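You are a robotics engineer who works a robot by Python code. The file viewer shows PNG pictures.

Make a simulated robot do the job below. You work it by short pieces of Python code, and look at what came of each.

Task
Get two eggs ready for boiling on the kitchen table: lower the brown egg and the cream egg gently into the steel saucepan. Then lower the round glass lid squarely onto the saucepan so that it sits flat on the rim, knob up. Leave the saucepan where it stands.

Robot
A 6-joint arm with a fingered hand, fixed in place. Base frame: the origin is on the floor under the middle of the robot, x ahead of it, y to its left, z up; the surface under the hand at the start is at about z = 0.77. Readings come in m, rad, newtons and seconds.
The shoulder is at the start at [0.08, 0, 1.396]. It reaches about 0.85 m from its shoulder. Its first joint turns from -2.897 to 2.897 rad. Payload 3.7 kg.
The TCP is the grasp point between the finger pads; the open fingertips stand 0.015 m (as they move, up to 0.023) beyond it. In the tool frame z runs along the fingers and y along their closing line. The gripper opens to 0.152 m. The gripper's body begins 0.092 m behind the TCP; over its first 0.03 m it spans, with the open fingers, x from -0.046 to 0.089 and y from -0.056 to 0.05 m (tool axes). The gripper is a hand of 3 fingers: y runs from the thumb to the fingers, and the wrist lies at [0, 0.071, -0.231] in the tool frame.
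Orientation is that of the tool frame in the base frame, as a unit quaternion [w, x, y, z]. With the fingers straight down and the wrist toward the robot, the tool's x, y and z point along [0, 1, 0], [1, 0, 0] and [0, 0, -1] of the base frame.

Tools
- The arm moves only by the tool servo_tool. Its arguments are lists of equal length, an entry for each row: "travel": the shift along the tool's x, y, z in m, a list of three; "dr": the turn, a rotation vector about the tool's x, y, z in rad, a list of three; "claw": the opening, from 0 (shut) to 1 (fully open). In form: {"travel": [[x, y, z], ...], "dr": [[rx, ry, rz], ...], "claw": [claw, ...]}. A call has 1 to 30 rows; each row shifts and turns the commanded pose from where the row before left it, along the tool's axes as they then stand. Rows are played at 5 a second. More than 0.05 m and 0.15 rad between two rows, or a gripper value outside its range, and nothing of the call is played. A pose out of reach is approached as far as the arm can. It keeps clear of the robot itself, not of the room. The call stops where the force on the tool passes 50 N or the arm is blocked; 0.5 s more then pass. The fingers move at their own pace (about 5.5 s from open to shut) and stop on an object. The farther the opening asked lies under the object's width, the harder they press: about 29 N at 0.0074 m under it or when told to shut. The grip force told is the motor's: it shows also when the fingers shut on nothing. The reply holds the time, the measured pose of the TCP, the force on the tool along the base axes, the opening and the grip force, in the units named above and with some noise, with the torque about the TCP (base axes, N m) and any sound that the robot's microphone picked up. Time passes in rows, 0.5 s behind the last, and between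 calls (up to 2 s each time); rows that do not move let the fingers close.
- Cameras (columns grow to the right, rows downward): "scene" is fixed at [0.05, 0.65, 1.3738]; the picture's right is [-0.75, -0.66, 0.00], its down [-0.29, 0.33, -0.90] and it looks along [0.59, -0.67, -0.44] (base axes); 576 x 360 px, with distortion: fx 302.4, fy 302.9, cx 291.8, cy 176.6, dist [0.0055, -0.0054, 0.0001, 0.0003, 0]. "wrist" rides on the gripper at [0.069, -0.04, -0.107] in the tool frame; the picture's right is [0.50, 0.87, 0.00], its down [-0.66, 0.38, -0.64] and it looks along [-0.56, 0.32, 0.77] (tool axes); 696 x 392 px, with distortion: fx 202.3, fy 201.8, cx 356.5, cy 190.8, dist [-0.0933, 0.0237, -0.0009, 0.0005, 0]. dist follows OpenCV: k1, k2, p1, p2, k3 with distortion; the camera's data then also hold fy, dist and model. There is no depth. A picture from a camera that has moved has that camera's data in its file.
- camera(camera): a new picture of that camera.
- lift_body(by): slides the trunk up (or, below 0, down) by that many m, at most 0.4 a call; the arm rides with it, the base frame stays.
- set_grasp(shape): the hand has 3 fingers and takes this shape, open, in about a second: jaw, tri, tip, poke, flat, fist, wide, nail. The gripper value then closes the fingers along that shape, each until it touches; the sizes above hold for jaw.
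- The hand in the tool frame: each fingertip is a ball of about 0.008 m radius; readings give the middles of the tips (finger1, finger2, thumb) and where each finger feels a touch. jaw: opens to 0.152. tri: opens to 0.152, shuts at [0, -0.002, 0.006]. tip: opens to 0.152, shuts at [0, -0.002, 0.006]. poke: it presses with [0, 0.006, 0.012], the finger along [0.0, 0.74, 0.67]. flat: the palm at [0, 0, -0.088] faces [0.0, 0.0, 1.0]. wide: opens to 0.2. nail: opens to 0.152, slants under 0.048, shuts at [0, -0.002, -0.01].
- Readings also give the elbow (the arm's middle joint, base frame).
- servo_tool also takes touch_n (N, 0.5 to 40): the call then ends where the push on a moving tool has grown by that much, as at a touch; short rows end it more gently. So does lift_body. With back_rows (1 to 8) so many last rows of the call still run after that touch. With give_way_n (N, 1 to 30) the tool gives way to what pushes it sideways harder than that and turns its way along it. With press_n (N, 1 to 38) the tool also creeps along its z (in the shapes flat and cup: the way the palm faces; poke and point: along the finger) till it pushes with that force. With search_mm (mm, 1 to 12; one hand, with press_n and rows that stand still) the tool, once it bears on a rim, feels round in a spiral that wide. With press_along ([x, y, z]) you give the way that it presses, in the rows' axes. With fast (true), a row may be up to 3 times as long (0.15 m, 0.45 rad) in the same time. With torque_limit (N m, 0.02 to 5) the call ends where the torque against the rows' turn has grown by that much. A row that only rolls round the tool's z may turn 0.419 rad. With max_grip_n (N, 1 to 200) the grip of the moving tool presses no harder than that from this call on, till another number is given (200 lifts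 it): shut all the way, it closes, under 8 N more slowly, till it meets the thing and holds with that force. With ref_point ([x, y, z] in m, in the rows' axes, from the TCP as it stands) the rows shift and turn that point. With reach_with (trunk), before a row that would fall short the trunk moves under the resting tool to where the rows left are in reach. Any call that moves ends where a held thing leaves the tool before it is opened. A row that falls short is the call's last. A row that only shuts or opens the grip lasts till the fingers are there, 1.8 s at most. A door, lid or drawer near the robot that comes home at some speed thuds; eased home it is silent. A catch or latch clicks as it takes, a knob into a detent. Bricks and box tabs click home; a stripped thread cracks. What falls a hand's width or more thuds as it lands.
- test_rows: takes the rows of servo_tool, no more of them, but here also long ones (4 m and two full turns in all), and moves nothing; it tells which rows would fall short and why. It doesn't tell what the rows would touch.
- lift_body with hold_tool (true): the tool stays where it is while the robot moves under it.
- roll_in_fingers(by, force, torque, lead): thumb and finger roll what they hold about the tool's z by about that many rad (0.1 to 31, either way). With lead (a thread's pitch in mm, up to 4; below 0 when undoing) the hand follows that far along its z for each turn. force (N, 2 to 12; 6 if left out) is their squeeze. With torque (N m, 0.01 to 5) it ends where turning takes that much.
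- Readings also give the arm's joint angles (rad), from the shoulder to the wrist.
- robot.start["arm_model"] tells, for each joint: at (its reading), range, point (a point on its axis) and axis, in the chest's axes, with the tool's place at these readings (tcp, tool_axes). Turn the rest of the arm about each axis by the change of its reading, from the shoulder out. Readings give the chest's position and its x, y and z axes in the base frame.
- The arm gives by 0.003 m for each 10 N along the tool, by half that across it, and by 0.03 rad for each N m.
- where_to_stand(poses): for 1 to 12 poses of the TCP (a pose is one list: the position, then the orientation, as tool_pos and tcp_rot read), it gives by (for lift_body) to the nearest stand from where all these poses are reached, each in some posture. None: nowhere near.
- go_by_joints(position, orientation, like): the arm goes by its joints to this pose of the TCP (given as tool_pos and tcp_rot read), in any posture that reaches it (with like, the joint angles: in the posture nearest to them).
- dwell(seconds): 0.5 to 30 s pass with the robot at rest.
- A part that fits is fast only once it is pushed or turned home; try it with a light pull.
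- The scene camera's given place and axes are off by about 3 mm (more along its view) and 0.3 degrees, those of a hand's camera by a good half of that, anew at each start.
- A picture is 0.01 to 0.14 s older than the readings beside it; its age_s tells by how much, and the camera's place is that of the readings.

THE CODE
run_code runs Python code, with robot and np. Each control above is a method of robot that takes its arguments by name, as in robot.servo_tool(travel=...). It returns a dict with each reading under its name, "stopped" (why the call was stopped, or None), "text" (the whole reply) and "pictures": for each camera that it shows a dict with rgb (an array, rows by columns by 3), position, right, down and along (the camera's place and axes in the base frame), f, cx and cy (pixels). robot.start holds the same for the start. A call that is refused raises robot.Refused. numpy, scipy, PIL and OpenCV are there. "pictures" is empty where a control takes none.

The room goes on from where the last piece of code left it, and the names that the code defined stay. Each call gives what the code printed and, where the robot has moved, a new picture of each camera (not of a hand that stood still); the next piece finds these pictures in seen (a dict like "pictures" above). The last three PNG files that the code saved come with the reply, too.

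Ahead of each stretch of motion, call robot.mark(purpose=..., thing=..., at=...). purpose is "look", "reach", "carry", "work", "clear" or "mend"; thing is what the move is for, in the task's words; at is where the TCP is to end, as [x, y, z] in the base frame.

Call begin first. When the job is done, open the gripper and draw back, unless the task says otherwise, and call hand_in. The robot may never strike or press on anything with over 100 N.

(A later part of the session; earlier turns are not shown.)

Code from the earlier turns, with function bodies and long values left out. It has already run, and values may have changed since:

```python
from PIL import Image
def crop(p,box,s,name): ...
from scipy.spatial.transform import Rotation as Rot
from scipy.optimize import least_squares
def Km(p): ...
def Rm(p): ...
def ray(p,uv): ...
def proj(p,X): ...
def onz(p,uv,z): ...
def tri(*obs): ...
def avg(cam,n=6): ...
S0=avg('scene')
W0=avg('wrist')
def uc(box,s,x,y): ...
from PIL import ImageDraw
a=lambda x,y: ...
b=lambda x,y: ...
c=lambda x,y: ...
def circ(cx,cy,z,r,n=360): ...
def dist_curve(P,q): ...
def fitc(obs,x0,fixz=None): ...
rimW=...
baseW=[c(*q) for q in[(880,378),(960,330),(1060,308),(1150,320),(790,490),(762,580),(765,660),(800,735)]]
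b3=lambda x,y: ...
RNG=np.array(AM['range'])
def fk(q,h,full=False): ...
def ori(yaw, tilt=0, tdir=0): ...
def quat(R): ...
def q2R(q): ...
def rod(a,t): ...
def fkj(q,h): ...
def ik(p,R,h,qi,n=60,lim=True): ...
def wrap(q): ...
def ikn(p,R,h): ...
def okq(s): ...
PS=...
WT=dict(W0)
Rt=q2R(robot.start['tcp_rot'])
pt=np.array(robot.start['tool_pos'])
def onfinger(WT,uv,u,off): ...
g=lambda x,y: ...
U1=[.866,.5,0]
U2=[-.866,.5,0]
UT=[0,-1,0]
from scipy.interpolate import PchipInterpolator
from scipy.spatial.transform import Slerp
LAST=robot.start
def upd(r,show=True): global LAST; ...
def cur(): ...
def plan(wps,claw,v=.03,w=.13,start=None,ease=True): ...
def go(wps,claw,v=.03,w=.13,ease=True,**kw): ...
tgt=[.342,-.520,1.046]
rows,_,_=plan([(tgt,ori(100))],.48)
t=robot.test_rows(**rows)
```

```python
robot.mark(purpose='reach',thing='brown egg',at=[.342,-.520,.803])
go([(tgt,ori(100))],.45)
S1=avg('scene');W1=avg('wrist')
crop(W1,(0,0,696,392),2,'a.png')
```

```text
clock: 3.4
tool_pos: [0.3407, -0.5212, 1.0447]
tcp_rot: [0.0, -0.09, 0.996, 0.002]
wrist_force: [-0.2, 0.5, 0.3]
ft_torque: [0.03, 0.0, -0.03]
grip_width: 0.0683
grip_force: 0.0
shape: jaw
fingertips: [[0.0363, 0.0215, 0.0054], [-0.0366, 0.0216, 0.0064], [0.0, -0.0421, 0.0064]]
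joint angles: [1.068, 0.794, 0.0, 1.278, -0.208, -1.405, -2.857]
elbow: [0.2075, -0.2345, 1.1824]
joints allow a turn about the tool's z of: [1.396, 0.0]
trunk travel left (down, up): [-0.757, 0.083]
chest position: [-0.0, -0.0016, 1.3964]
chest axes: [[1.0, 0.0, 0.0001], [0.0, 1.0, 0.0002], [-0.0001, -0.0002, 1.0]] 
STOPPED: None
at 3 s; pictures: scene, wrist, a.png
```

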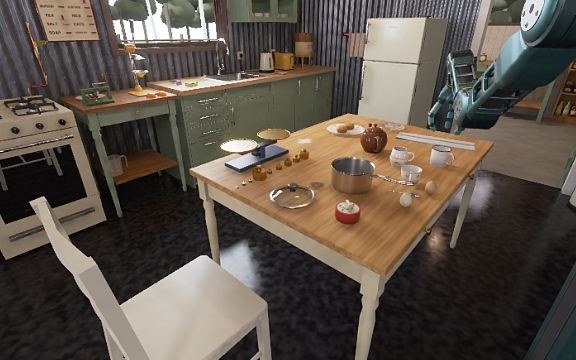

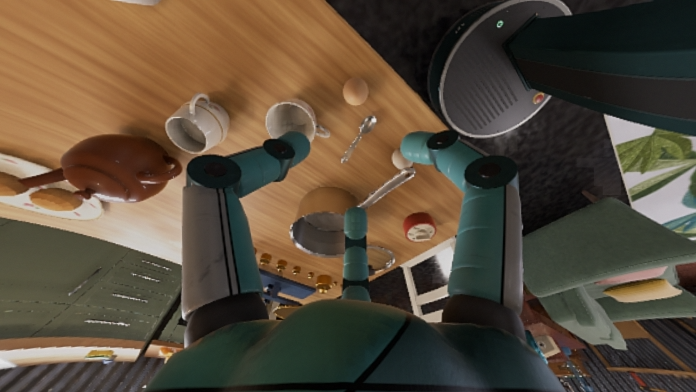

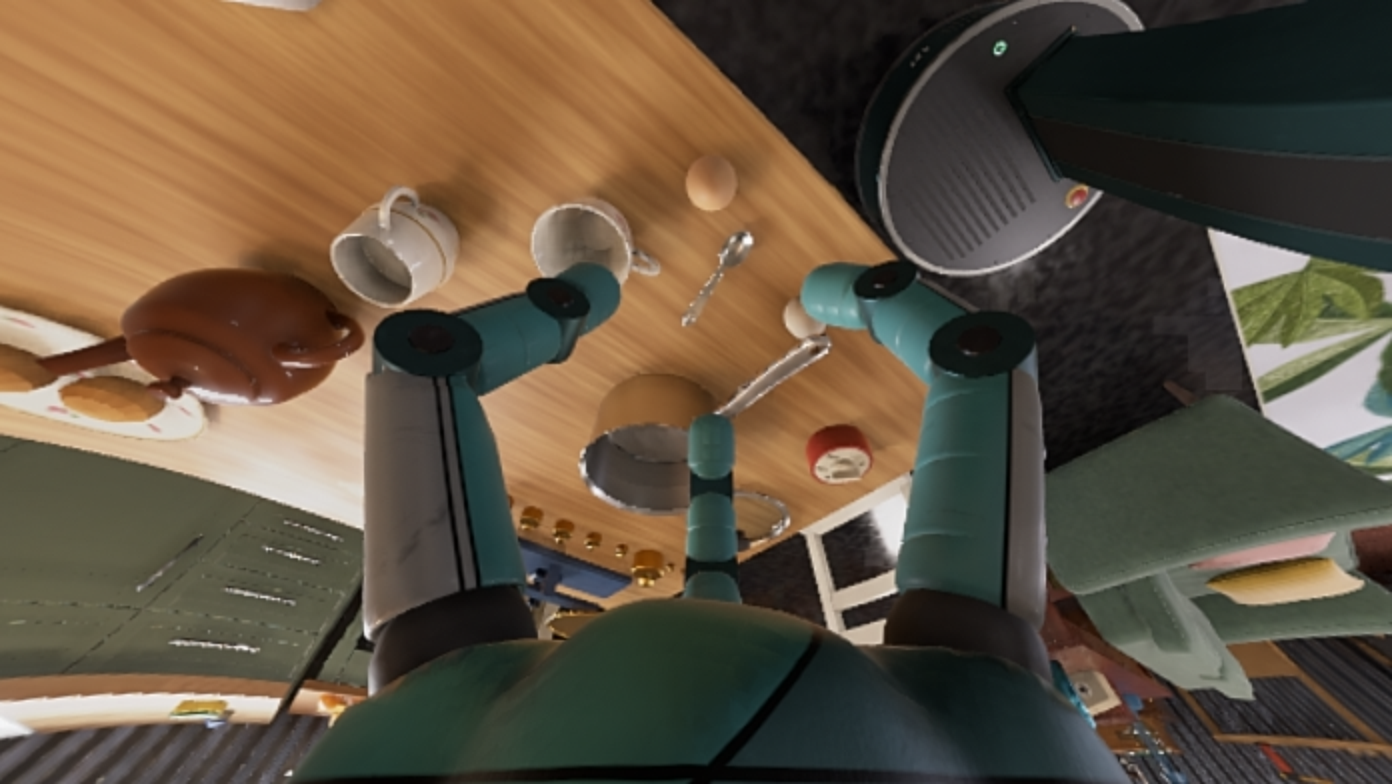

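```python
g=lambda x,y:uc((0,0),2,x,y)
def toolcam(W,r):
    WT=dict(W);Rt=q2R(r['tcp_rot']);pt=np.array(r['tool_pos'])
    for k in('right','down','along'):WT[k]=Rt.T@W[k]
    WT['position']=Rt.T@(W['position']-pt);return WT
WT1=toolcam(W1,LAST);print(WT1['position']);WT1['position']=np.array([.069,-.04,-.107])
for n,q,off in [('dip',(882,279),.009),('pip',(982,341),.0105),('pip in',(930,347),.0105),('pip out',(1036,340),.0105),('tip',(829,292),0)]:print('f1',n,onfinger(WT1,g(*q),U1,off))
for n,q,off in [('dip',(559,296),.009),('pip',(431,340),.0105),('pip in',(482,347),.0105),('pip out',(375,338),.0105),('tip',(592,292),0)]:print('th',n,onfinger(WT1,g(*q),UT,off))
print('brown',tri((W1,g(711,181)),(W0,c(142,533))),tri((W1,g(711,181)),(W0,c(142,533)),(S0,a(733,455))))
print('spoon end',tri((W1,g(685,325)),(W0,c(580,514))))
print('hole',tri((W1,g(818,346)),(W0,c(487,147))))
crop(W1,(270,60,450,270),6,'a.png')
```

```text
[ 0.0677 -0.0389 -0.1096]
f1 dip [ 0.0545 -0.0127]
f1 pip [ 0.0621 -0.0481]
f1 pip in [ 0.054  -0.0444]
f1 pip out [ 0.0689 -0.0527]
f1 tip [0.0415 0.0074]
th dip [ 0.0498 -0.0176]
th pip [ 0.0643 -0.0496]
th pip in [ 0.0566 -0.0463]
th pip out [ 0.0713 -0.054 ]
th tip [0.0436 0.0054]
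brown (array([ 0.3455, -0.5188,  0.7961]), [array([ 0.1, -0.1]), array([0.1, 0.1])]) (array([ 0.3439, -0.5193,  0.7946]), [array([ 0.5, -1.3]), array([-0.7, -0.3]), array([-0.9, -0.3])])
spoon end (array([ 0.4817, -0.4407,  0.7731]), [array([ 0.4, -0.3]), array([0.3, 0.5])])
hole (array([ 0.3767, -0.3721,  0.8664]), [array([-0.7,  0.3]), array([-0.7, -1.1])])
at 3 s; pictures: a.png
```

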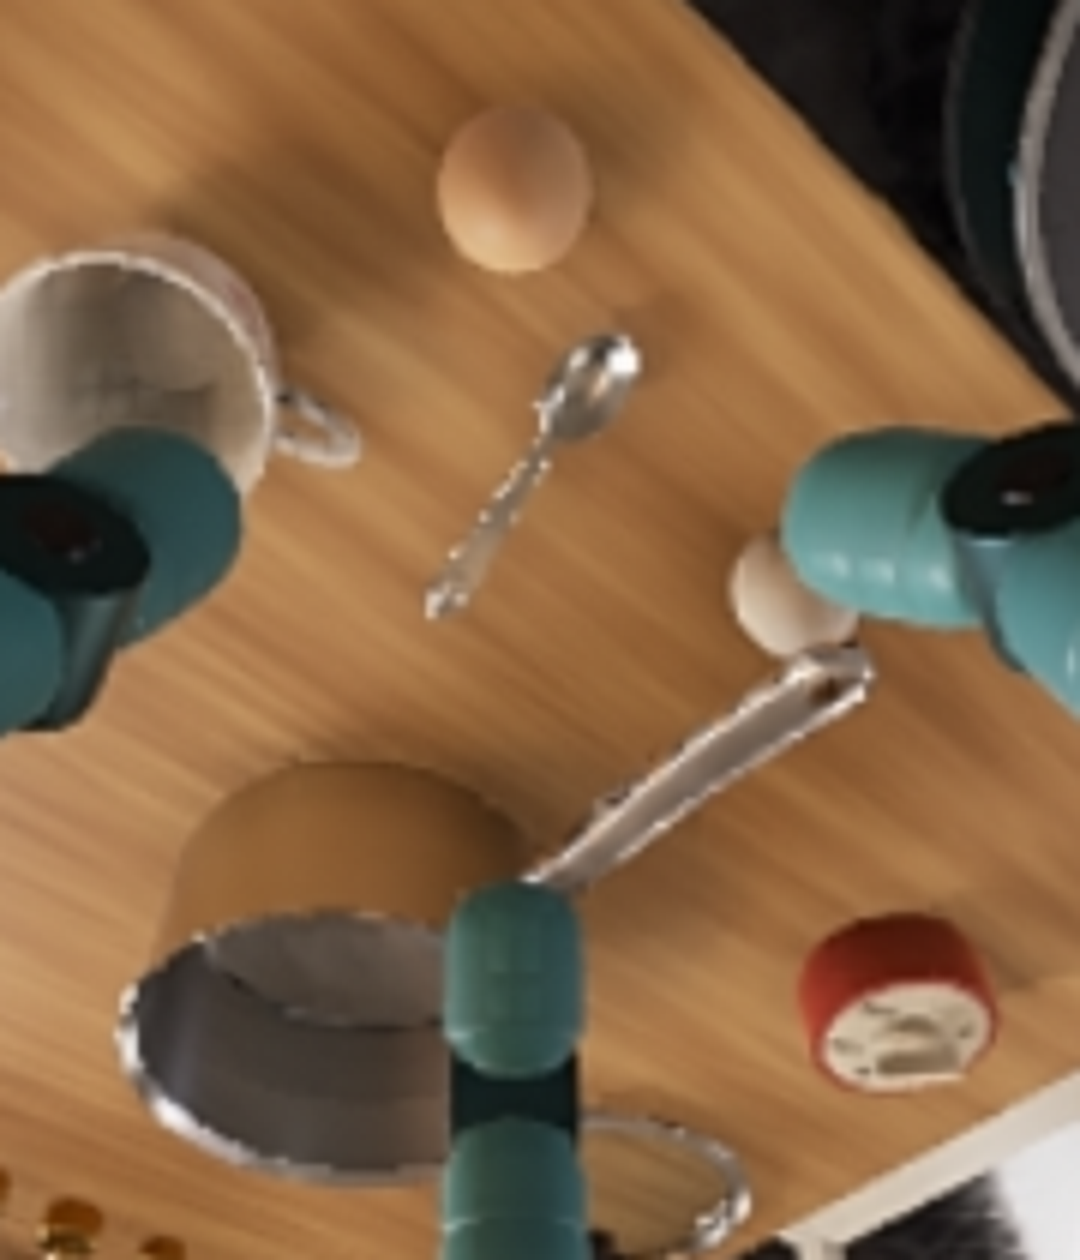

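```python
k=lambda x,y:uc((270,60),6,x,y)
rimW1=[k(*q) for q in[(118,1020),(135,975),(200,938),(300,914),(400,913),(130,1075),(180,1128),(260,1163),(350,1180),(430,1180)]]
print('outer',fitc([(W0,rimW),(W1,rimW1)],[.6,-.37,.86,.09]))
inW=[c(*q) for q in[(1005,441),(1103,379),(1200,356),(1280,355),(1340,375),(1380,420),(1392,490),(1380,570),(1335,655),(1270,735),(845,700),(852,775),(895,832),(950,855)]]
print('inner',fitc([(W0,inW)],[.62,-.37,.864,.08],fixz=.864),fitc([(W0,rimW)],[.62,-.37,.864,.08],fixz=.864))
flW=[c(*q) for q in[(1175,365),(1200,410),(1207,470),(1195,540),(1160,603),(860,743),(930,753)]]
flW1=[k(*q) for q in[(212,955),(250,992),(310,1017),(380,1028),(435,1023)]]
print('floor',fitc([(W0,flW),(W1,flW1)],[.62,-.37,.775,.08]))
bW1=[k(*q) for q in[(185,850),(230,795),(300,765),(380,762),(460,790),(520,840)]]
print('base',fitc([(W0,baseW),(W1,bW1)],[.62,-.37,.775,.08]))
def overlay(p,box,s,curves,name):
    im=Image.fromarray(np.array(p['rgb'],dtype=np.uint8)).crop(box);im=im.resize((im.width*s,im.height*s),Image.BICUBIC);d=ImageDraw.Draw(im)
    for X,col in curves:
        for u,v in np.atleast_2d(proj(p,X)):
            x=(u-box[0]+.5)*s-.5;y=(v-box[1]+.5)*s-.5
            if abs(x)<1e4 and abs(y)<1e4:d.ellipse([x-1.5,y-1.5,x+1.5,y+1.5],fill=col)
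    im.save(name)
cv=[(circ(.622,-.372,.864,.089,60),'lime'),(circ(.622,-.372,.864,.083,60),'red'),(circ(.622,-.372,.776,.083,60),'blue')]
overlay(W0,(430,50,590,185),8,cv,'a.png');overlay(W1,(280,175,390,265),10,cv,'b.png')
```

```text
outer (array([ 0.6222, -0.3719,  0.8619,  0.0889]), array([-0.2,  0.1, -0.4, -0.2,  0.3,  0. ,  0.1,  0.5,  0.2, -0. ,  0.2,  0.2,  0.4, -0. ,  0.2,  0.2,  0.6, -1.1, -1. ,  0.5, -0.1, -0.4, -1.1, -1. , -0.2]))
inner (array([ 0.6144, -0.3725,  0.8554,  0.0818]), array([-0.8,  0.1, -0.6,  0.1,  0.9,  0.6, -0.6, -0.3, -0.7, -0.3, -0.6,  0.4,  0.6,  0.2])) (array([ 0.6204, -0.3722,  0.864 ,  0.0885]), array([-0.1,  0.2, -0.4, -0.1,  0.3, -0.1, -0. ,  0.3, -0. , -0.2,  0.1,  0.1,  0.2, -0.3, -0. ]))
floor (array([ 0.6193, -0.3725,  0.7811,  0.081 ]), array([ 0. , -0.1, -0.2,  0.4, -0.1, -0.1,  0.4, -0.4,  0.1, -0.2, -0. ,  0. ]))
base (array([ 0.6197, -0.3732,  0.7842,  0.0863]), array([ 0.7,  0.4, -0.4,  0.3,  0.1, -0.6, -0.6,  1.2, -1.1,  0. ,  0.8,  0.9, -0.2, -1.5]))
at 3 s; pictures: a.png, b.png
```

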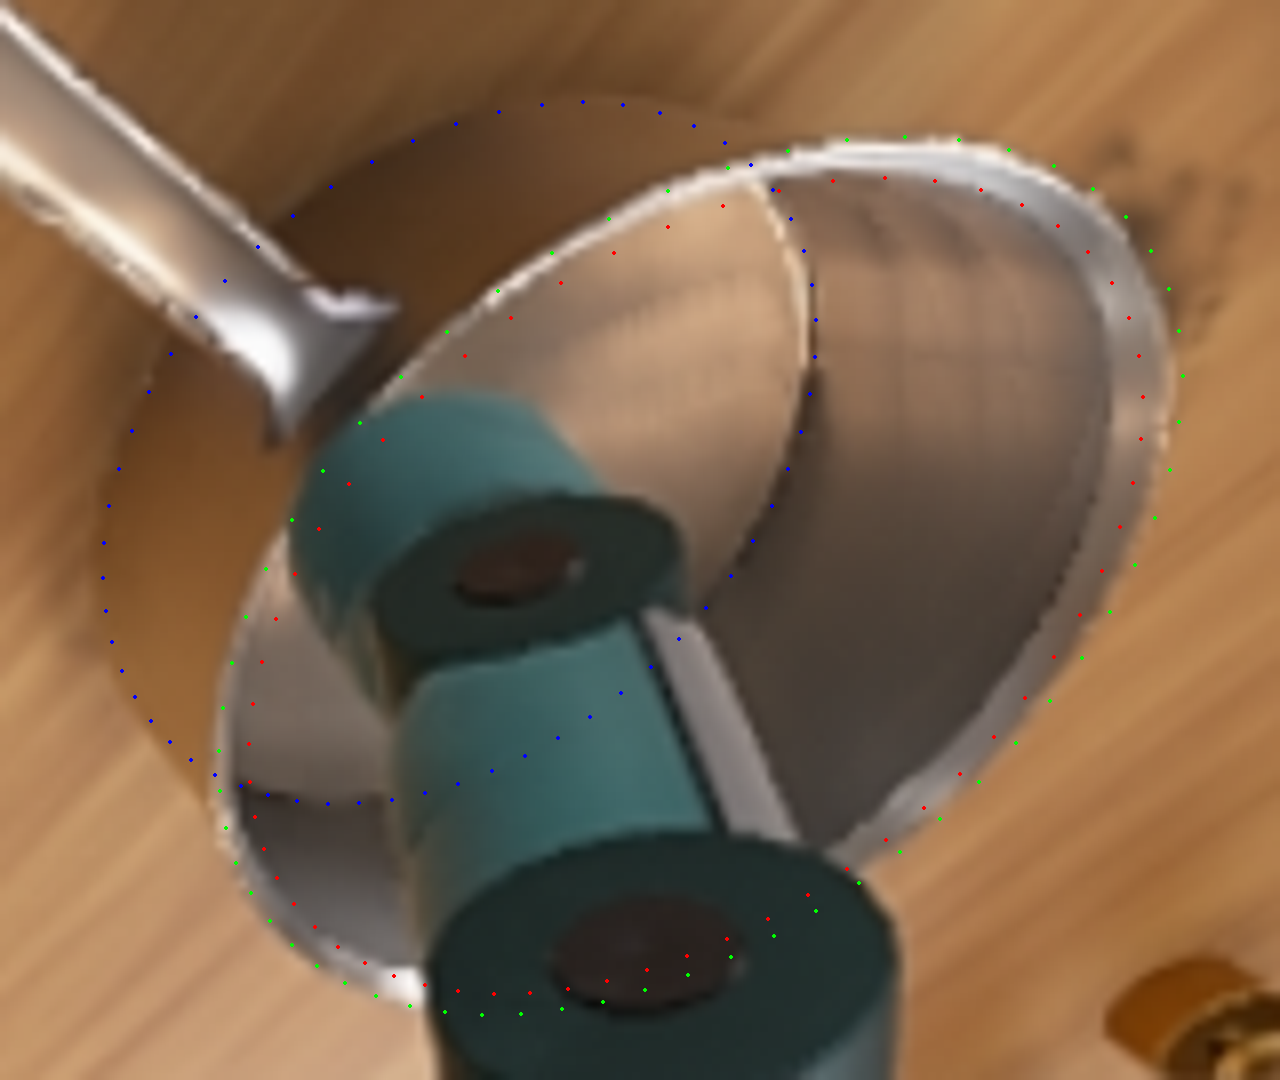

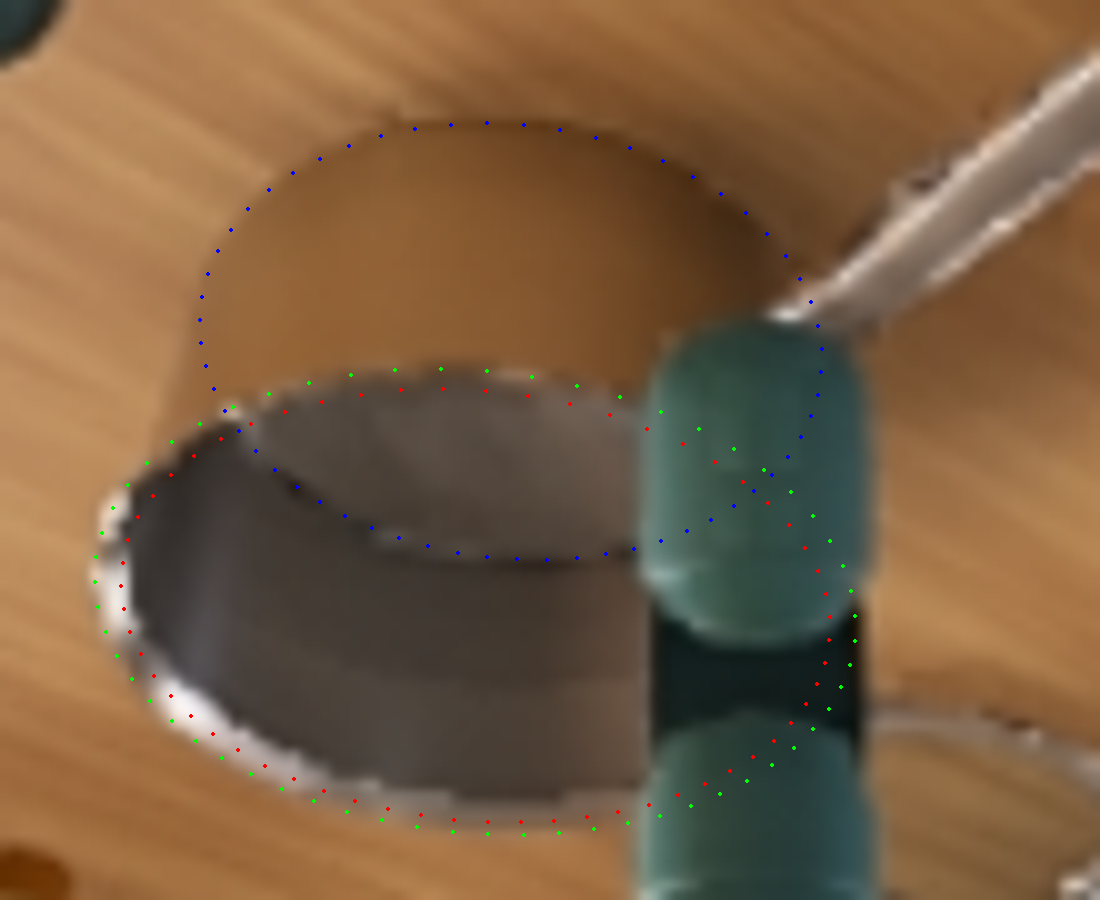

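```python
PAN=np.array([.621,-.372]);RIMZ=.863;RIN=.082;TZ=.770
def hand(o,pip=.062):
    r=o/2+.008;S=[]
    J=np.array([[.034,-.102,.013],[pip,-.049,.0115],[r+.014,-.014,.0095],[r,.006,.008]])
    for u in(U1,U2,UT):
        for i in range(3):
            for t in np.linspace(0,1,6):
                x=J[i]*(1-t)+J[i+1]*t;S.append([u[0]*x[0],u[1]*x[0],x[1],x[2]])
    for an in np.arange(0,6.28,.3):
        for z in(-.102,-.125):S.append([.042*np.cos(an),.042*np.sin(an),z,.012])
    S.append([0,0,-.108,.02]);S.append([.069,-.04,-.113,.022])
    return np.array(S)
def world(S,p,R): return S[:,:3]@R.T+p,S[:,3]
def cl_pan(X,r):
    rho=np.linalg.norm(X[:,:2]-PAN,axis=1);dr=np.maximum(np.maximum(RIN-rho,rho-.089),0);dz=np.maximum(X[:,2]-RIMZ,0)
    return (np.hypot(dr,dz)-r).min()
def cl_handle(X,r):
    dx=np.maximum(np.maximum(.377-X[:,0],X[:,0]-.535),0);dh=np.maximum(np.hypot(dx,X[:,1]+.372)-.0135,0);dz=np.maximum(np.maximum(.850-X[:,2],X[:,2]-.868),0)
    return (np.hypot(dh,dz)-r).min()
def cl_egg(X,r,e):
    return min((np.linalg.norm(X-e,axis=1)-r-.0215).min(),(np.linalg.norm(X-e-[0,0,.018],axis=1)-r-.016).min())
def tcp_for(e,R,d=.005): return np.array(e)-R[:,2]*d
H=hand(.056)
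for rel in(60,30,0,-30,-60,-90,-120):
    for tilt in(15,20,25):
        R=ori(125,tilt,125+rel);o=[]
        for d in(.015,.02,.025,.03,.035,.04):
            az=np.radians(125+rel+180);e=np.r_[PAN+d*np.array([np.cos(az),np.sin(az)]),.800]
            X,r=world(H,tcp_for(e,R),R);o.append(cl_pan(X,r))
        print(rel,tilt,np.round(np.array(o)*1000),'floor',round(((X[:,2]-r).min()-.776)*1000))
print('cream pick')
CE=np.array([.379,-.359,.794])
for yaw in(80,95,110):
    for rel in(60,0,-60,-120):
        o=[]
        for tilt in(0,10,15,20):
            R=ori(yaw,tilt,yaw+rel);X,r=world(hand(.043,.055),tcp_for(CE,R),R);s=ikn(tcp_for(CE,R),R,1.16)
            o.append((round(cl_handle(X,r)*1000),bool(okq(s))))
        print(yaw,rel,o)
```

```text
60 15 [ 9.  6.  3. -0. -4. -7.] floor 6
60 20 [ 9.  9.  6.  3.  0. -3.] floor 3
60 25 [6. 6. 5. 5. 3. 0.] floor 0
30 15 [  8.   5.   1.  -4.  -8. -11.] floor 7
30 20 [ 8.  8.  6.  2. -3. -7.] floor 4
30 25 [ 6.  8.  8.  6.  2. -3.] floor 2
0 15 [ 10.   5.   0.  -5. -10. -11.] floor 10
0 20 [ 8. 10.  6.  1. -4. -9.] floor 9
0 25 [ 6.  9. 10.  5.  0. -5.] floor 7
-30 15 [  8.   5.   1.  -4.  -8. -11.] floor 7
-30 20 [ 8.  8.  6.  2. -3. -7.] floor 4
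-30 25 [ 6.  8.  8.  6.  2. -3.] floor 2
-60 15 [ 9.  6.  3. -0. -4. -7.] floor 6
-60 20 [ 9.  9.  6.  3.  0. -3.] floor 3
-60 25 [ 6. 11.  9.  6.  3.  0.] floor 0
-90 15 [  8.   5.   1.  -4.  -8. -11.] floor 7
-90 20 [ 8.  8.  6.  2. -3. -7.] floor 4
-90 25 [ 6.  8.  8.  6.  2. -3.] floor 2
-120 15 [ 10.   5.   0.  -5. -10. -11.] floor 10
-120 20 [ 8. 10.  6.  1. -4. -9.] floor 9
-120 25 [ 6.  9. 10.  5.  0. -5.] floor 7
cream pick
80 60 [(3, True), (4, True), (4, True), (6, True)]
80 0 [(3, True), (-2, True), (-6, True), (-8, True)]
80 -60 [(3, True), (3, True), (1, True), (-1, True)]
80 -120 [(3, True), (-5, True), (-9, True), (-12, True)]
95 60 [(7, True), (3, True), (3, True), (4, True)]
95 0 [(7, True), (-2, True), (-6, True), (-8, True)]
95 -60 [(7, True), (1, True), (-3, True), (-6, True)]
95 -120 [(7, True), (7, True), (3, True), (0, True)]
110 60 [(5, True), (3, True), (3, True), (3, True)]
110 0 [(5, True), (-3, True), (-8, True), (-8, True)]
110 -60 [(5, True), (-4, True), (-7, True), (-9, True)]
110 -120 [(5, True), (5, True), (5, True), (0, True)]
at 3 s; pictures: none, as the robot has not moved
```

```python
from scipy.optimize import minimize
def wristdist(p,R,h): return np.linalg.norm(p+R@np.array([0,.071,-.231])-[.08,-.0015,h])
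H=hand(.054,.060)
def evalx(x,h,det=False):
    y1,t1,r1,y2,t2,r2=x[:6];e1=np.r_[PAN+x[6:8]/1000,.800];e2=np.r_[PAN+x[8:10]/1000,.800]
    R1=ori(y1,t1,y1+r1);R2=ori(y2,t2,y2+r2);p1=tcp_for(e1,R1);p2=tcp_for(e2,R2)
    X1,r=world(H,p1,R1);X2,_=world(H,p2,R2)
    R3=ori(x[10],t2,x[10]+r2);X3,_=world(H,tcp_for(CE,R3),R3)
    c_=np.array([cl_pan(X1,r),(X1[:,2]-r).min()-.776+.002,cl_pan(X2,r),cl_egg(X2,r,e1),np.linalg.norm(e1-e2)-.044,cl_handle(X3,r)+.002])*1000
    pen=1000*(max(0,wristdist(p1,R1,h)-.606)+max(0,wristdist(p2,R2,h)-.606))+max(0,y1-132)+max(0,y2-132)+max(0,abs(t1)-33)
    if det:return c_.round(1),round(pen,2),ikn(p1,R1,h),ikn(p2,R2,h)
    return np.log(np.exp(-c_*1.5).sum())/1.5+pen
import time
for h in(1.15,1.10):
  for x0 in([130,30,15,120,0,-120,30,-18,-10,-5,100],[90,30,0,130,5,120,-3,-35,4,12,100],[130,25,45,125,8,-120,32,0,-18,0,100],[130,25,-60,130,10,100,-10,-30,10,15,100]):
    r=minimize(evalx,np.array(x0,float),args=(h,),method='Nelder-Mead',options=dict(maxfev=3500,adaptive=True,initial_simplex=np.array(x0,float)+np.r_[np.zeros((1,11)),np.diag([-10,-4,10,-10,4,20,4,4,4,4,5])]))
    print(h,r.x.round(0),*evalx(r.x,h,True))
```

```text
1.15 [132.  33.  13. 115.   3. -91.  37. -15.  -9.   2.  88.] [ 4.   4.3  4.   4.9  4.7 11.1] 0 [ 0.5485  0.7135  0.      1.1634 -0.345  -0.6507 -2.6697] [ 0.527   1.2435  0.      0.3143 -0.49   -1.0358 -2.41  ]
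1.15 [ 92.  33.  -0. 132.  15. 119.  -5. -33.   3.  19. 103.] [ 8.4  7.7  8.2 10.3  8.6 12.2] 0 [ 0.389   1.0503  0.      0.4601 -1.2662 -1.1508 -1.6411] [ 0.6442  1.2343  0.      0.3393  0.0879 -0.9697 -2.8845]
1.15 [132.  22.  34. 130.  17. -87.  31.  -5. -19.  -3.  95.] [5.6 5.5 5.9 6.3 6.2 6. ] 0 [ 0.5967  0.8432  0.      1.044  -0.0936 -0.8621 -2.7977] [ 0.4759  1.2991  0.      0.1423 -0.6165 -0.92   -2.6079]
1.15 [ 98.  24. -14. 127.  18.  87.  -8. -29.  21.  12.  78.] [ 6.8  7.2  6.8  7.7  6.9 12.3] 0 [ 0.4234  1.2331  0.      0.1501 -1.1453 -1.0481 -1.726 ] [ 0.6399  1.0254  0.      0.7535  0.0516 -1.0096 -2.7587]
1.1 [132.  30.   9. 125.  17. -83.  32. -16. -18. -10.  92.] [5.9 6.  6.  6.9 6.2 6.5] 0 [ 0.5414  0.7773  0.      1.2597 -0.3123 -0.847  -2.7623] [ 0.478   1.383   0.      0.1369 -0.6404 -1.0202 -2.558 ]
1.1 [ 86.  32.   0. 130.  15. 129.  -8. -32.   0.  20. 127.] [ 8.4  7.9  8.1  9.9  8.6 16.1] 0 [ 0.3812  1.1395  0.      0.4633 -1.2304 -1.2847 -1.7025] [ 0.6385  1.3044  0.      0.3797  0.0532 -1.1226 -2.8464]
1.1 [132.  25.  18. 129.  17. -92.  31. -11. -19.  -9.  98.] [5.7 6.  6.  7.  6.1 6.4] 0 [ 0.5661  0.8333  0.      1.2096 -0.2026 -0.9355 -2.7964] [ 0.4908  1.3824  0.      0.1519 -0.5567 -1.0141 -2.6834]
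1.1 [119.  21. -25. 132.  18.  91.  -2. -30.  21.  15.  94.] [ 6.4  6.6  6.2  9.9  6.7 16.6] 0 [ 0.4763  0.9841  0.      0.9322 -0.679  -1.1046 -2.5701] [ 0.6502  1.1068  0.      0.7717  0.1214 -1.1387 -2.8482]
at 3 s; pictures: none, as the robot has not moved
```

```python
BE=np.array([.3450,-.519,.794]);RB=ori(98,30,98)
robot.mark(purpose='reach',thing='brown egg',at=tcp_for(BE,RB).tolist())
print(ikn(tcp_for(BE,RB),RB,1.266),ikn(tcp_for(BE,RB,.06),RB,1.266))
upd(robot.lift_body(by=-.13))
wp=[(tcp_for(BE,RB,.055),RB)]
rows,_,_=plan(wp,.45);t=robot.test_rows(**rows);print(t['text'])
if t['text'].startswith('every'):
    go(wp,.45,w=.11)
W2=avg('wrist');S2=avg('scene');R2r=LAST
crop(W2,(180,50,530,290),4,'a.png')
```

```text
[ 0.9565  0.3589  0.      1.359  -0.7499 -0.6818 -2.3412] [ 0.9244  0.3026  0.      1.6283 -0.6421 -0.8657 -2.5024]
clock: 5.4
tool_pos: [0.341, -0.519, 0.9169]
tcp_rot: [0.0, -0.09, 0.996, 0.002]
wrist_force: [0.2, 0.4, 0.4]
ft_torque: [0.01, 0.01, -0.02]
grip_width: 0.0683
grip_force: 0.1
shape: jaw
fingertips: [[0.0363, 0.0215, 0.0054], [-0.0366, 0.0216, 0.0064], [0.0, -0.0421, 0.0064]]
joint angles: [1.066, 0.798, 0.0, 1.278, -0.209, -1.41, -2.854]
elbow: [0.2087, -0.234, 1.049]
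trunk travel left (down, up): [-0.627, 0.213]
chest position: [-0.0001, -0.0008, 1.2658]
chest axes: [[1.0, 0.0, 0.0], [0.0, 1.0, 0.0001], [0.0, -0.0001, 1.0]] 
STOPPED: None
every row is in reach
fingertips at the last pose, as now bent (base frame): [[0.303, -0.483, 0.825], [0.374, -0.473, 0.825], [0.346, -0.532, 0.857]]
clock: 7.0
tool_pos: [0.3432, -0.4941, 0.8419]
tcp_rot: [0.02, -0.066, 0.962, -0.262]
wrist_force: [-0.1, 0.0, -0.3]
ft_torque: [-0.01, 0.03, -0.01]
grip_width: 0.0683
grip_force: 0.1
shape: jaw
fingertips: [[0.0363, 0.0215, 0.0054], [-0.0366, 0.0216, 0.0064], [0.0, -0.0421, 0.0064]]
joint angles: [0.93, 0.311, 0.0, 1.599, -0.654, -0.838, -2.482]
elbow: [0.1643, -0.1057, 0.9518]
joints allow a turn about the tool's z of: [2.269, -0.175]
trunk travel left (down, up): [-0.627, 0.213]
chest position: [-0.0001, -0.0008, 1.2658]
chest axes: [[1.0, 0.0, 0.0], [0.0, 1.0, 0.0001], [0.0, -0.0001, 1.0]] 
STOPPED: None
at 7 s; pictures: scene, wrist, a.png
```

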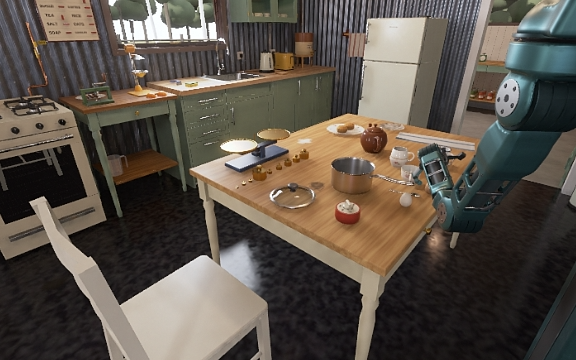

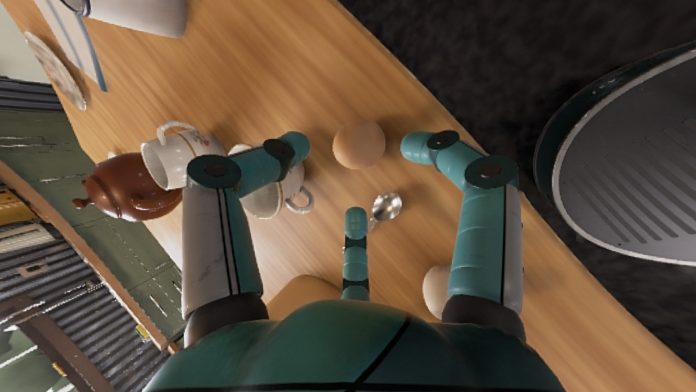

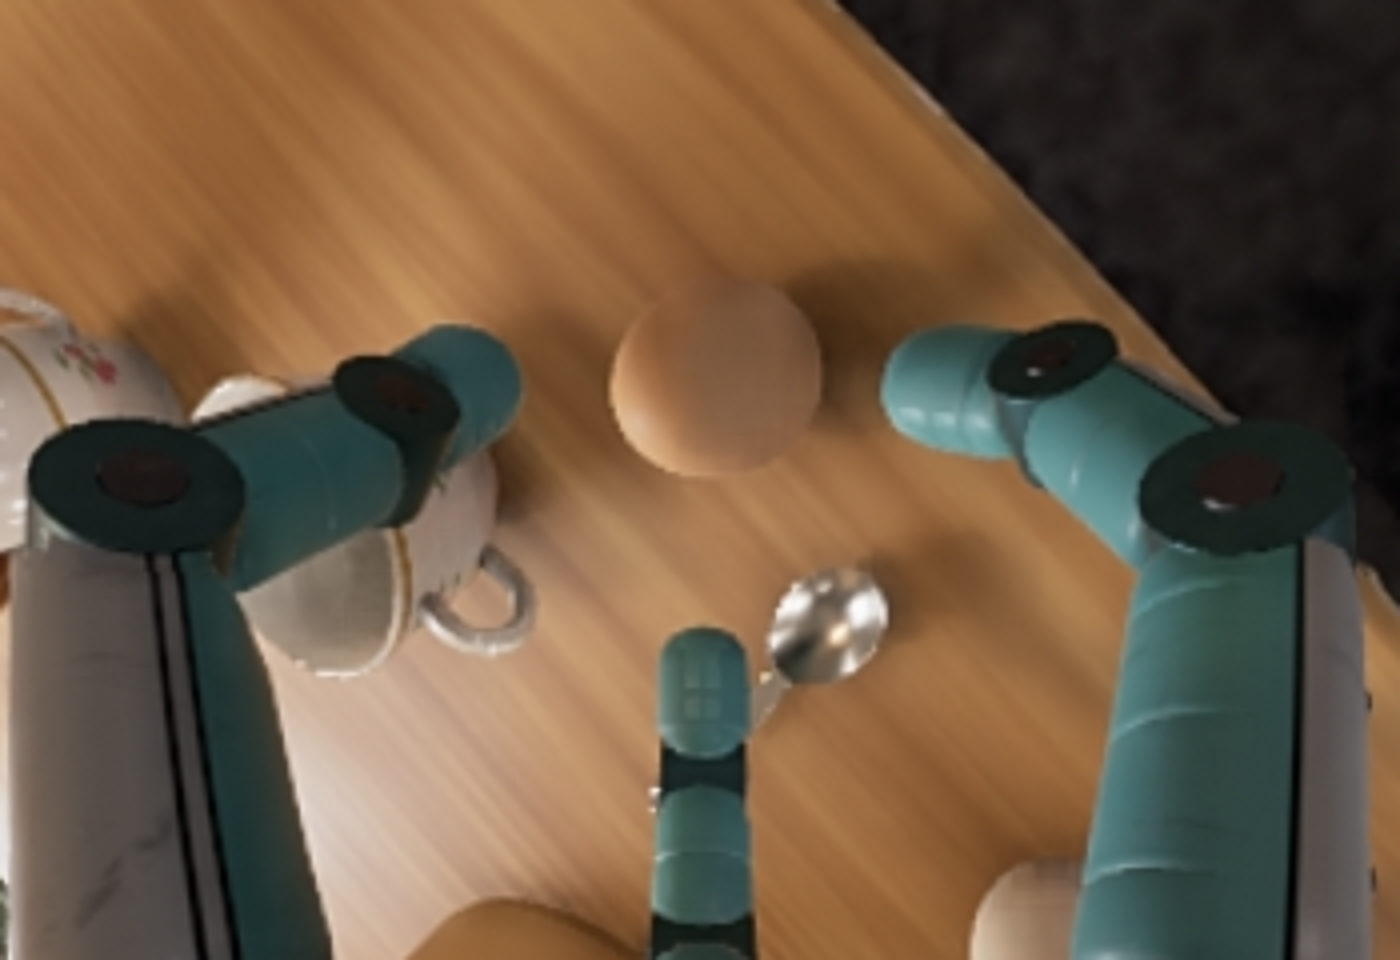

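```python
from scipy.spatial import ConvexHull
def eggpts(e,r,up,dn):
    ph=np.linspace(-np.pi/2,np.pi/2,41)[:,None];th=np.linspace(0,2*np.pi,61)[None,:]
    z=np.where(ph>0,up,dn)*np.sin(ph)+0*th
    return np.c_[(r*np.cos(ph)*np.cos(th)).ravel(),(r*np.cos(ph)*np.sin(th)).ravel(),z.ravel()]+e
def fitegg(obs,x0):
    def f(x):
        o=[]
        for p,pts in obs:
            E=ConvexHull(proj(p,eggpts(x[:3],*x[3:]))).equations;o+=list((np.array(pts)@E[:,:2].T+E[:,2]).max(1))
        return o+[(x[4]-.034)*300,(x[5]-.023)*500]
    r=least_squares(f,x0,x_scale=.01,diff_step=1e-4);return r.x,r.fun.round(1)
m=lambda x,y:uc((180,50),4,x,y)
o2=[m(*q) for q in[(610,385),(630,328),(680,288),(740,277),(795,302),(822,370),(800,432),(750,468),(700,476),(645,452)]]
o1=[k(*q) for q in[(437,190),(460,125),(515,100),(572,125),(592,190),(570,248),(515,272),(460,248)]]
o0=[c(*q) for q in[(82,530),(100,483),(142,465),(187,485),(204,533),(186,582),(142,601),(100,580)]]
print(fitegg([(W2,o2),(W1,o1),(W0,o0)],[.345,-.519,.794,.0215,.034,.023]))
print(fitegg([(W2,o2)],[.345,-.519,.794,.0215,.034,.023]))
print(tri((W2,m(828,625)),(W0,c(310,414)),(W1,k(595,388))))
print(fk(np.array(LAST['joint angles']),1.2658)[0],toolcam(W2,LAST)['position'])
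def camtcp(W):
    R=Rm(W)@CR.T;return W['position']-R@np.array([.0693,-.04,-.107]),R
CR=np.mean([Rm(toolcam(W2,LAST)),Rm(WT1),Rm(WT)],0);print(CR,camtcp(W2),camtcp(W1),camtcp(W0))
```

```text
(array([ 0.3464, -0.5174,  0.794 ,  0.0209,  0.0328,  0.0229]), array([-0.1, -0.7, -1. , -0.7,  0. , -0.2, -0.3,  0.1,  0.4, -0.4,  0.7,  0.8,  0.9,  0.7,  0. ,  0.2,  0.1,  0.5,  0.6,  0.4, -0. , -0.4, -0.8,  0.2,  0.8,
        0.7, -0.4, -0.1]))
(array([ 0.3473, -0.5175,  0.7918,  0.0208,  0.0339,  0.023 ]), array([ 0.2, -0. , -0.2, -0. ,  0.3, -0.2, -0.3,  0.1,  0.4, -0.4, -0. ,  0. ]))
(array([ 0.378 , -0.4585,  0.7823]), [array([-0.4,  0.5]), array([ 0. , -0.3]), array([-0.1, -0.4])])
[ 0.3422 -0.4951  0.8431] [ 0.0686 -0.0401 -0.1073]
[[ 0.5012 -0.662  -0.5574]
 [ 0.8654  0.3832  0.323 ]
 [-0.0003 -0.6442  0.7649]] (array([ 0.3441, -0.4937,  0.8423]), array([[-0.9904, -0.1165,  0.0747],
       [-0.1382,  0.8547, -0.5004],
       [-0.0056, -0.5059, -0.8626]])) (array([ 0.3421, -0.5201,  1.0471]), array([[-0.984 , -0.1781, -0.0008],
       [-0.1781,  0.984 ,  0.0017],
       [ 0.0005,  0.0018, -1.    ]])) (array([ 0.3881, -0.4603,  1.0469]), array([[-0.    ,  1.    ,  0.0005],
       [ 1.    ,  0.    ,  0.0009],
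       [ 0.0009,  0.0005, -1.    ]]))
at 7 s; pictures: none, as the robot has not moved
```

```python
EST=None
def cur():
    if EST is not None and EST[0] is LAST: return EST[1].copy(),EST[2].copy()
    return np.array(LAST['tool_pos']),q2R(LAST['tcp_rot'])
def look():
    global EST
    W=avg('wrist');p,R=camtcp(W);u,s,vt=np.linalg.svd(R)
    EST=(LAST,.7*p+.3*np.array(LAST['tool_pos']),u@vt);print('est',EST[1]);return W
W2=look()
BE=np.array([.3465,-.5175,.794])
go([(tcp_for(BE,RB,.0055),RB)],.39,v=.012,max_grip_n=5)
W3=look()
overlay(W3,(180,50,530,290),4,[(eggpts(BE,.021,.033,.023)[::17],'lime')],'a.png')
```

```text
est [ 0.3438 -0.4938  0.8421]
clock: 8.7
tool_pos: [0.3426, -0.5138, 0.7975]
tcp_rot: [0.017, -0.068, 0.964, -0.257]
wrist_force: [-0.2, 0.2, 0.1]
ft_torque: [0.0, 0.0, -0.01]
grip_width: 0.059
grip_force: 0.1
shape: jaw
fingertips: [[0.0319, 0.0186, 0.0056], [-0.0317, 0.0187, 0.0054], [-0.0003, -0.0376, 0.0059]]
joint angles: [0.958, 0.354, 0.0, 1.368, -0.742, -0.688, -2.351]
elbow: [0.1668, -0.1227, 0.959]
joints allow a turn about the tool's z of: [5.76, -0.349]
trunk travel left (down, up): [-0.627, 0.213]
chest position: [-0.0001, -0.0008, 1.2658]
chest axes: [[1.0, 0.0, 0.0], [0.0, 1.0, 0.0001], [0.0, -0.0001, 1.0]] 
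STOPPED: None
est [ 0.3433 -0.515   0.7977]
at 9 s; pictures: scene, wrist, a.png
```

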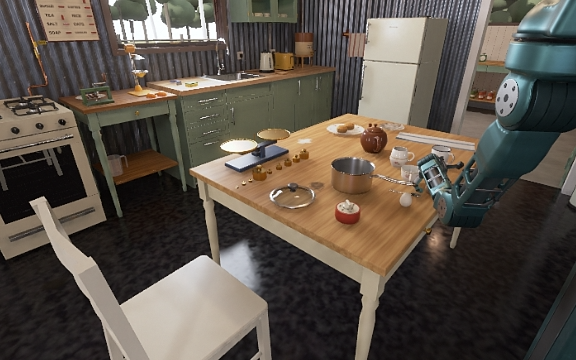

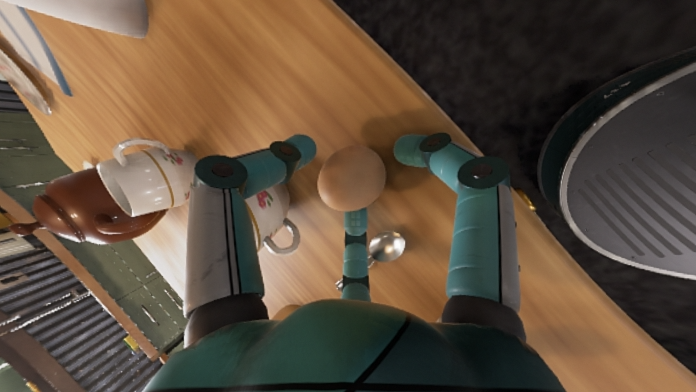

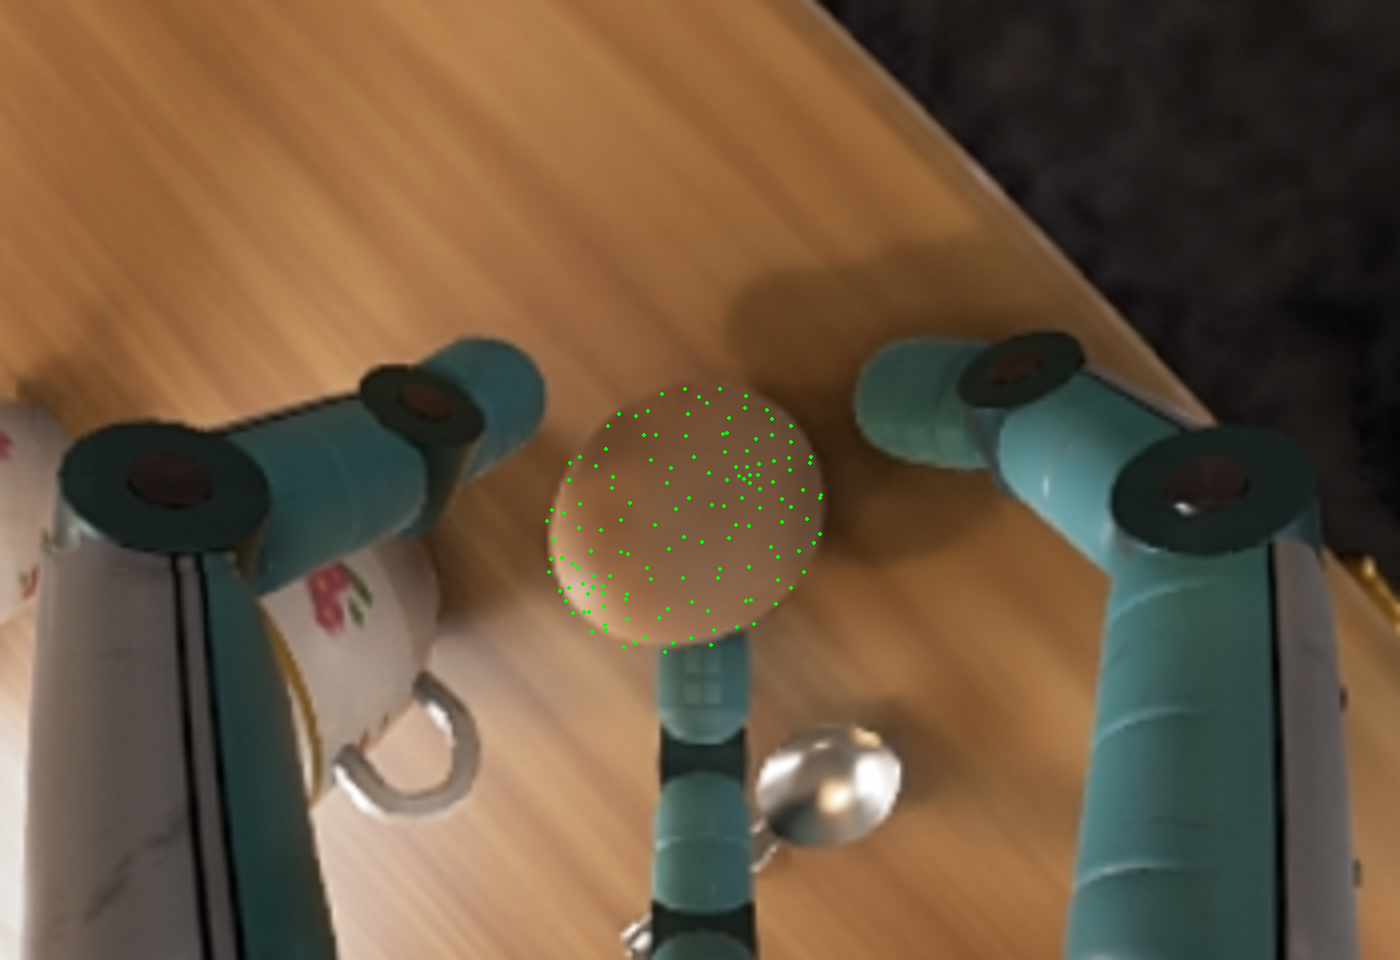

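```python
def shift(dw,n_still,claw,**kw):
    p,R=cur();tr=[(R.T@np.array(dw)).tolist()]+[[0,0,0]]*n_still
    cl=claw if isinstance(claw,list) else [claw]*len(tr)
    return upd(robot.servo_tool(travel=tr,dr=[[0,0,0]]*len(tr),claw=cl,**kw))
shift([.0023,-.0005,0],4,[.36,0,0,0,0],max_grip_n=5)
W4=look()
overlay(W4,(180,50,530,290),4,[(eggpts(BE,.021,.033,.023)[::17],'lime')],'a.png')
```

```text
clock: 10.6
tool_pos: [0.3452, -0.5147, 0.7971]
tcp_rot: [0.017, -0.068, 0.964, -0.257]
wrist_force: [-0.6, 0.8, -0.3]
mean force: [-0.1, -0.05, -0.09]
ft_torque: [-0.01, -0.01, -0.02]
grip_width: 0.0414
grip_force: 4.6
shape: jaw
fingertips: [[0.0242, 0.0137, 0.006], [-0.0243, 0.0145, 0.0056], [0.0001, -0.0284, 0.0059]]
touch: [[0.0184, 0.0115, 0.0058], [-0.0186, 0.0097, 0.0058], [-0.0005, -0.0207, 0.0035]]
joint angles: [0.955, 0.36, 0.0, 1.36, -0.75, -0.688, -2.342]
elbow: [0.1682, -0.1253, 0.9585]
joints allow a turn about the tool's z of: [5.76, -0.349]
trunk travel left (down, up): [-0.627, 0.213]
chest position: [-0.0, -0.001, 1.2658]
chest axes: [[1.0, 0.0, -0.0001], [0.0, 1.0, 0.0002], [0.0001, -0.0002, 1.0]] 
STOPPED: None
est [ 0.3462 -0.5152  0.798 ]
at 11 s; pictures: scene, wrist, a.png
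```

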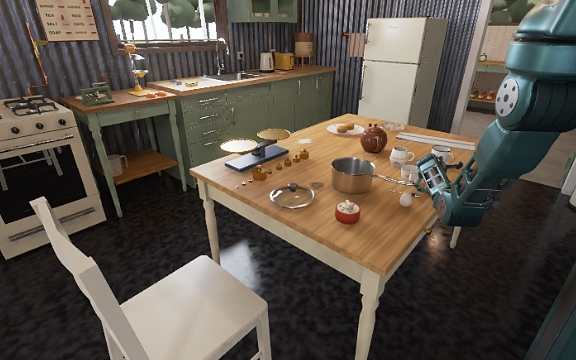

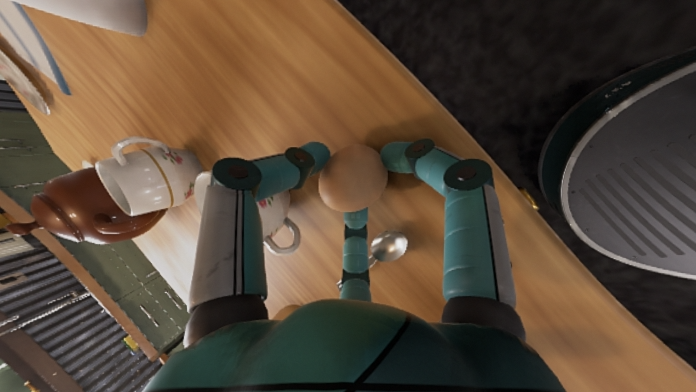

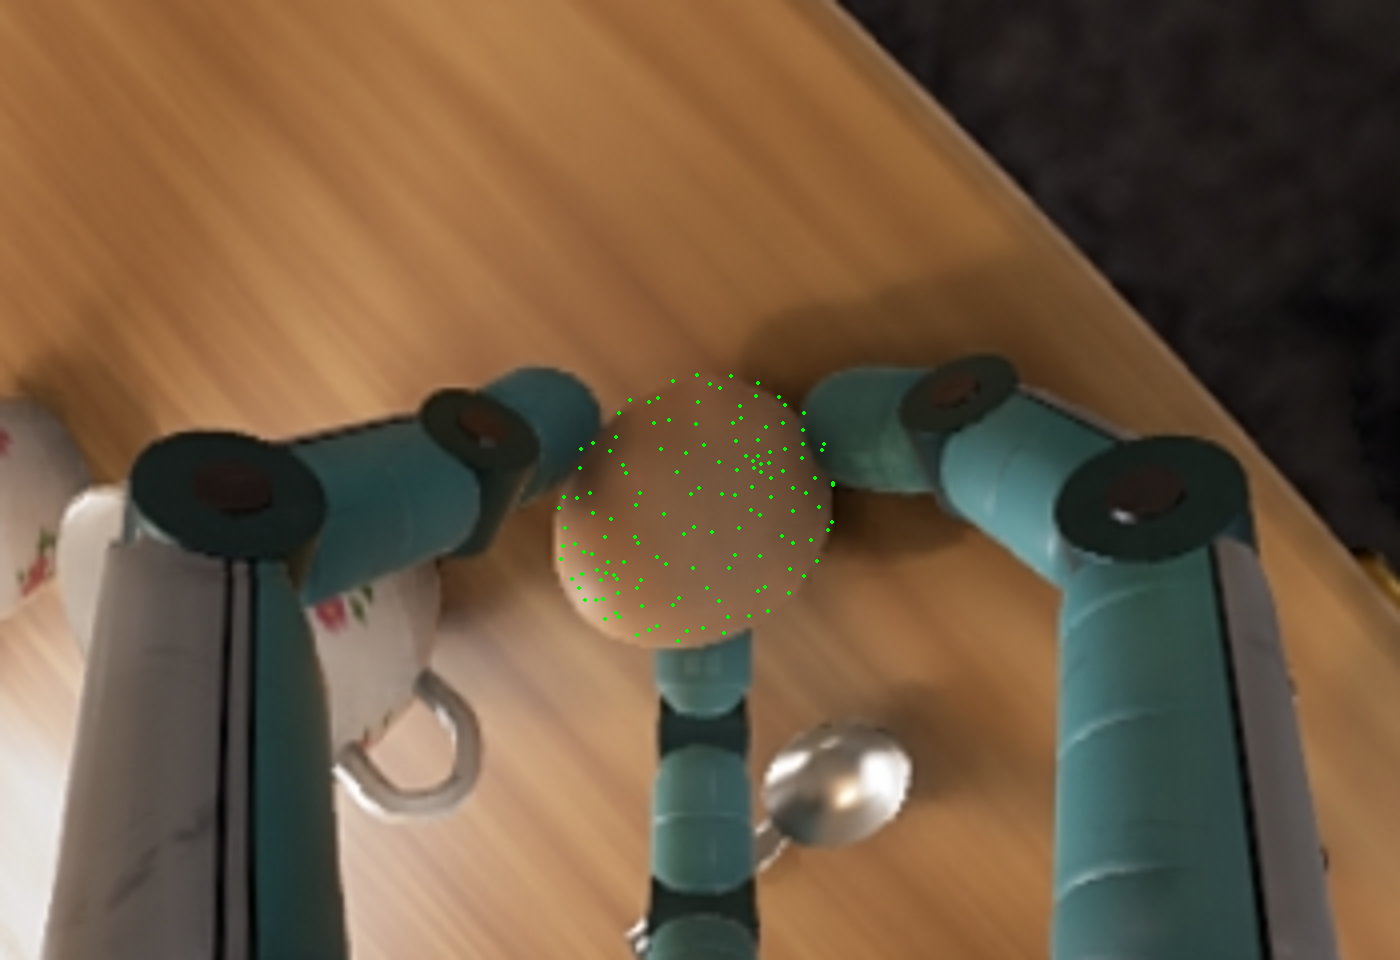

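```python
for q in[(1148,492),(1207,484)]:print(onfinger(WT1,m(*q),U1,.0105))
for q in[(235,488),(172,480)]:print(onfinger(WT1,m(*q),UT,.0105))
RP1=ori(95,30,95);E1=np.r_[PAN+[-.003,-.034],.800];P1=tcp_for(E1,RP1)
X,r=world(hand(.054,.059),P1,RP1);print(cl_pan(X,r),P1)
p,R=cur()
wp=[(p+[0,0,.03],R,.015),(p+[.04,.01,.11],RB),(np.r_[P1[:2]+[-.1,-.04],.93],RP1,.04),(np.r_[P1[:2],.92],RP1,.035)]
for h,z in((1.266,.92),(1.266,.9),(1.18,.82),(1.18,.802),(1.17,.802)):print(h,z,ikn(np.r_[P1[:2],z],RP1,h))
rows,PP,_=plan(wp,0);print(PP);print(robot.test_rows(**rows)['text'])
```

```text
[ 0.0547 -0.0445]
[ 0.0594 -0.0465]
[ 0.0576 -0.046 ]
[ 0.0624 -0.0481]
0.005689958249026331 [ 0.6178 -0.4035  0.8043]
1.266 0.92 [ 0.409   1.0051  0.      0.5907 -1.1668 -1.1168 -1.7796]
1.266 0.9 [ 0.409   1.0416  0.      0.4337 -1.2246 -1.0727 -1.6536]
1.18 0.82 [ 0.409   1.0257  0.      0.492  -1.2035 -1.0875 -1.6986]
1.18 0.802 [ 0.4094  1.109   0.      0.2354 -1.2961 -1.0306 -1.5093]
1.17 0.802 [ 0.409   1.0496  0.      0.4081 -1.2337 -1.0668 -1.6347]
[[ 0.3462 -0.5152  0.798 ]
 [ 0.3462 -0.5152  0.8037]
 [ 0.3462 -0.5152  0.8185]
 [ 0.3476 -0.5149  0.8385]
 [ 0.358  -0.5125  0.8691]
 [ 0.3749 -0.5082  0.898 ]
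 [ 0.3951 -0.5021  0.9119]
 [ 0.427  -0.4875  0.9203]
 [ 0.4664 -0.4679  0.9266]
 [ 0.5056 -0.4489  0.9298]
 [ 0.5393 -0.4344  0.9297]
 [ 0.5714 -0.4212  0.9276]
 [ 0.6026 -0.4091  0.9233]
 [ 0.6178 -0.4035  0.92  ]]
every row is in reach
fingertips at the last pose, as now bent (base frame): [[0.592, -0.395, 0.906], [0.64, -0.391, 0.906], [0.619, -0.43, 0.927]]
at 11 s; pictures: scene, wrist
```

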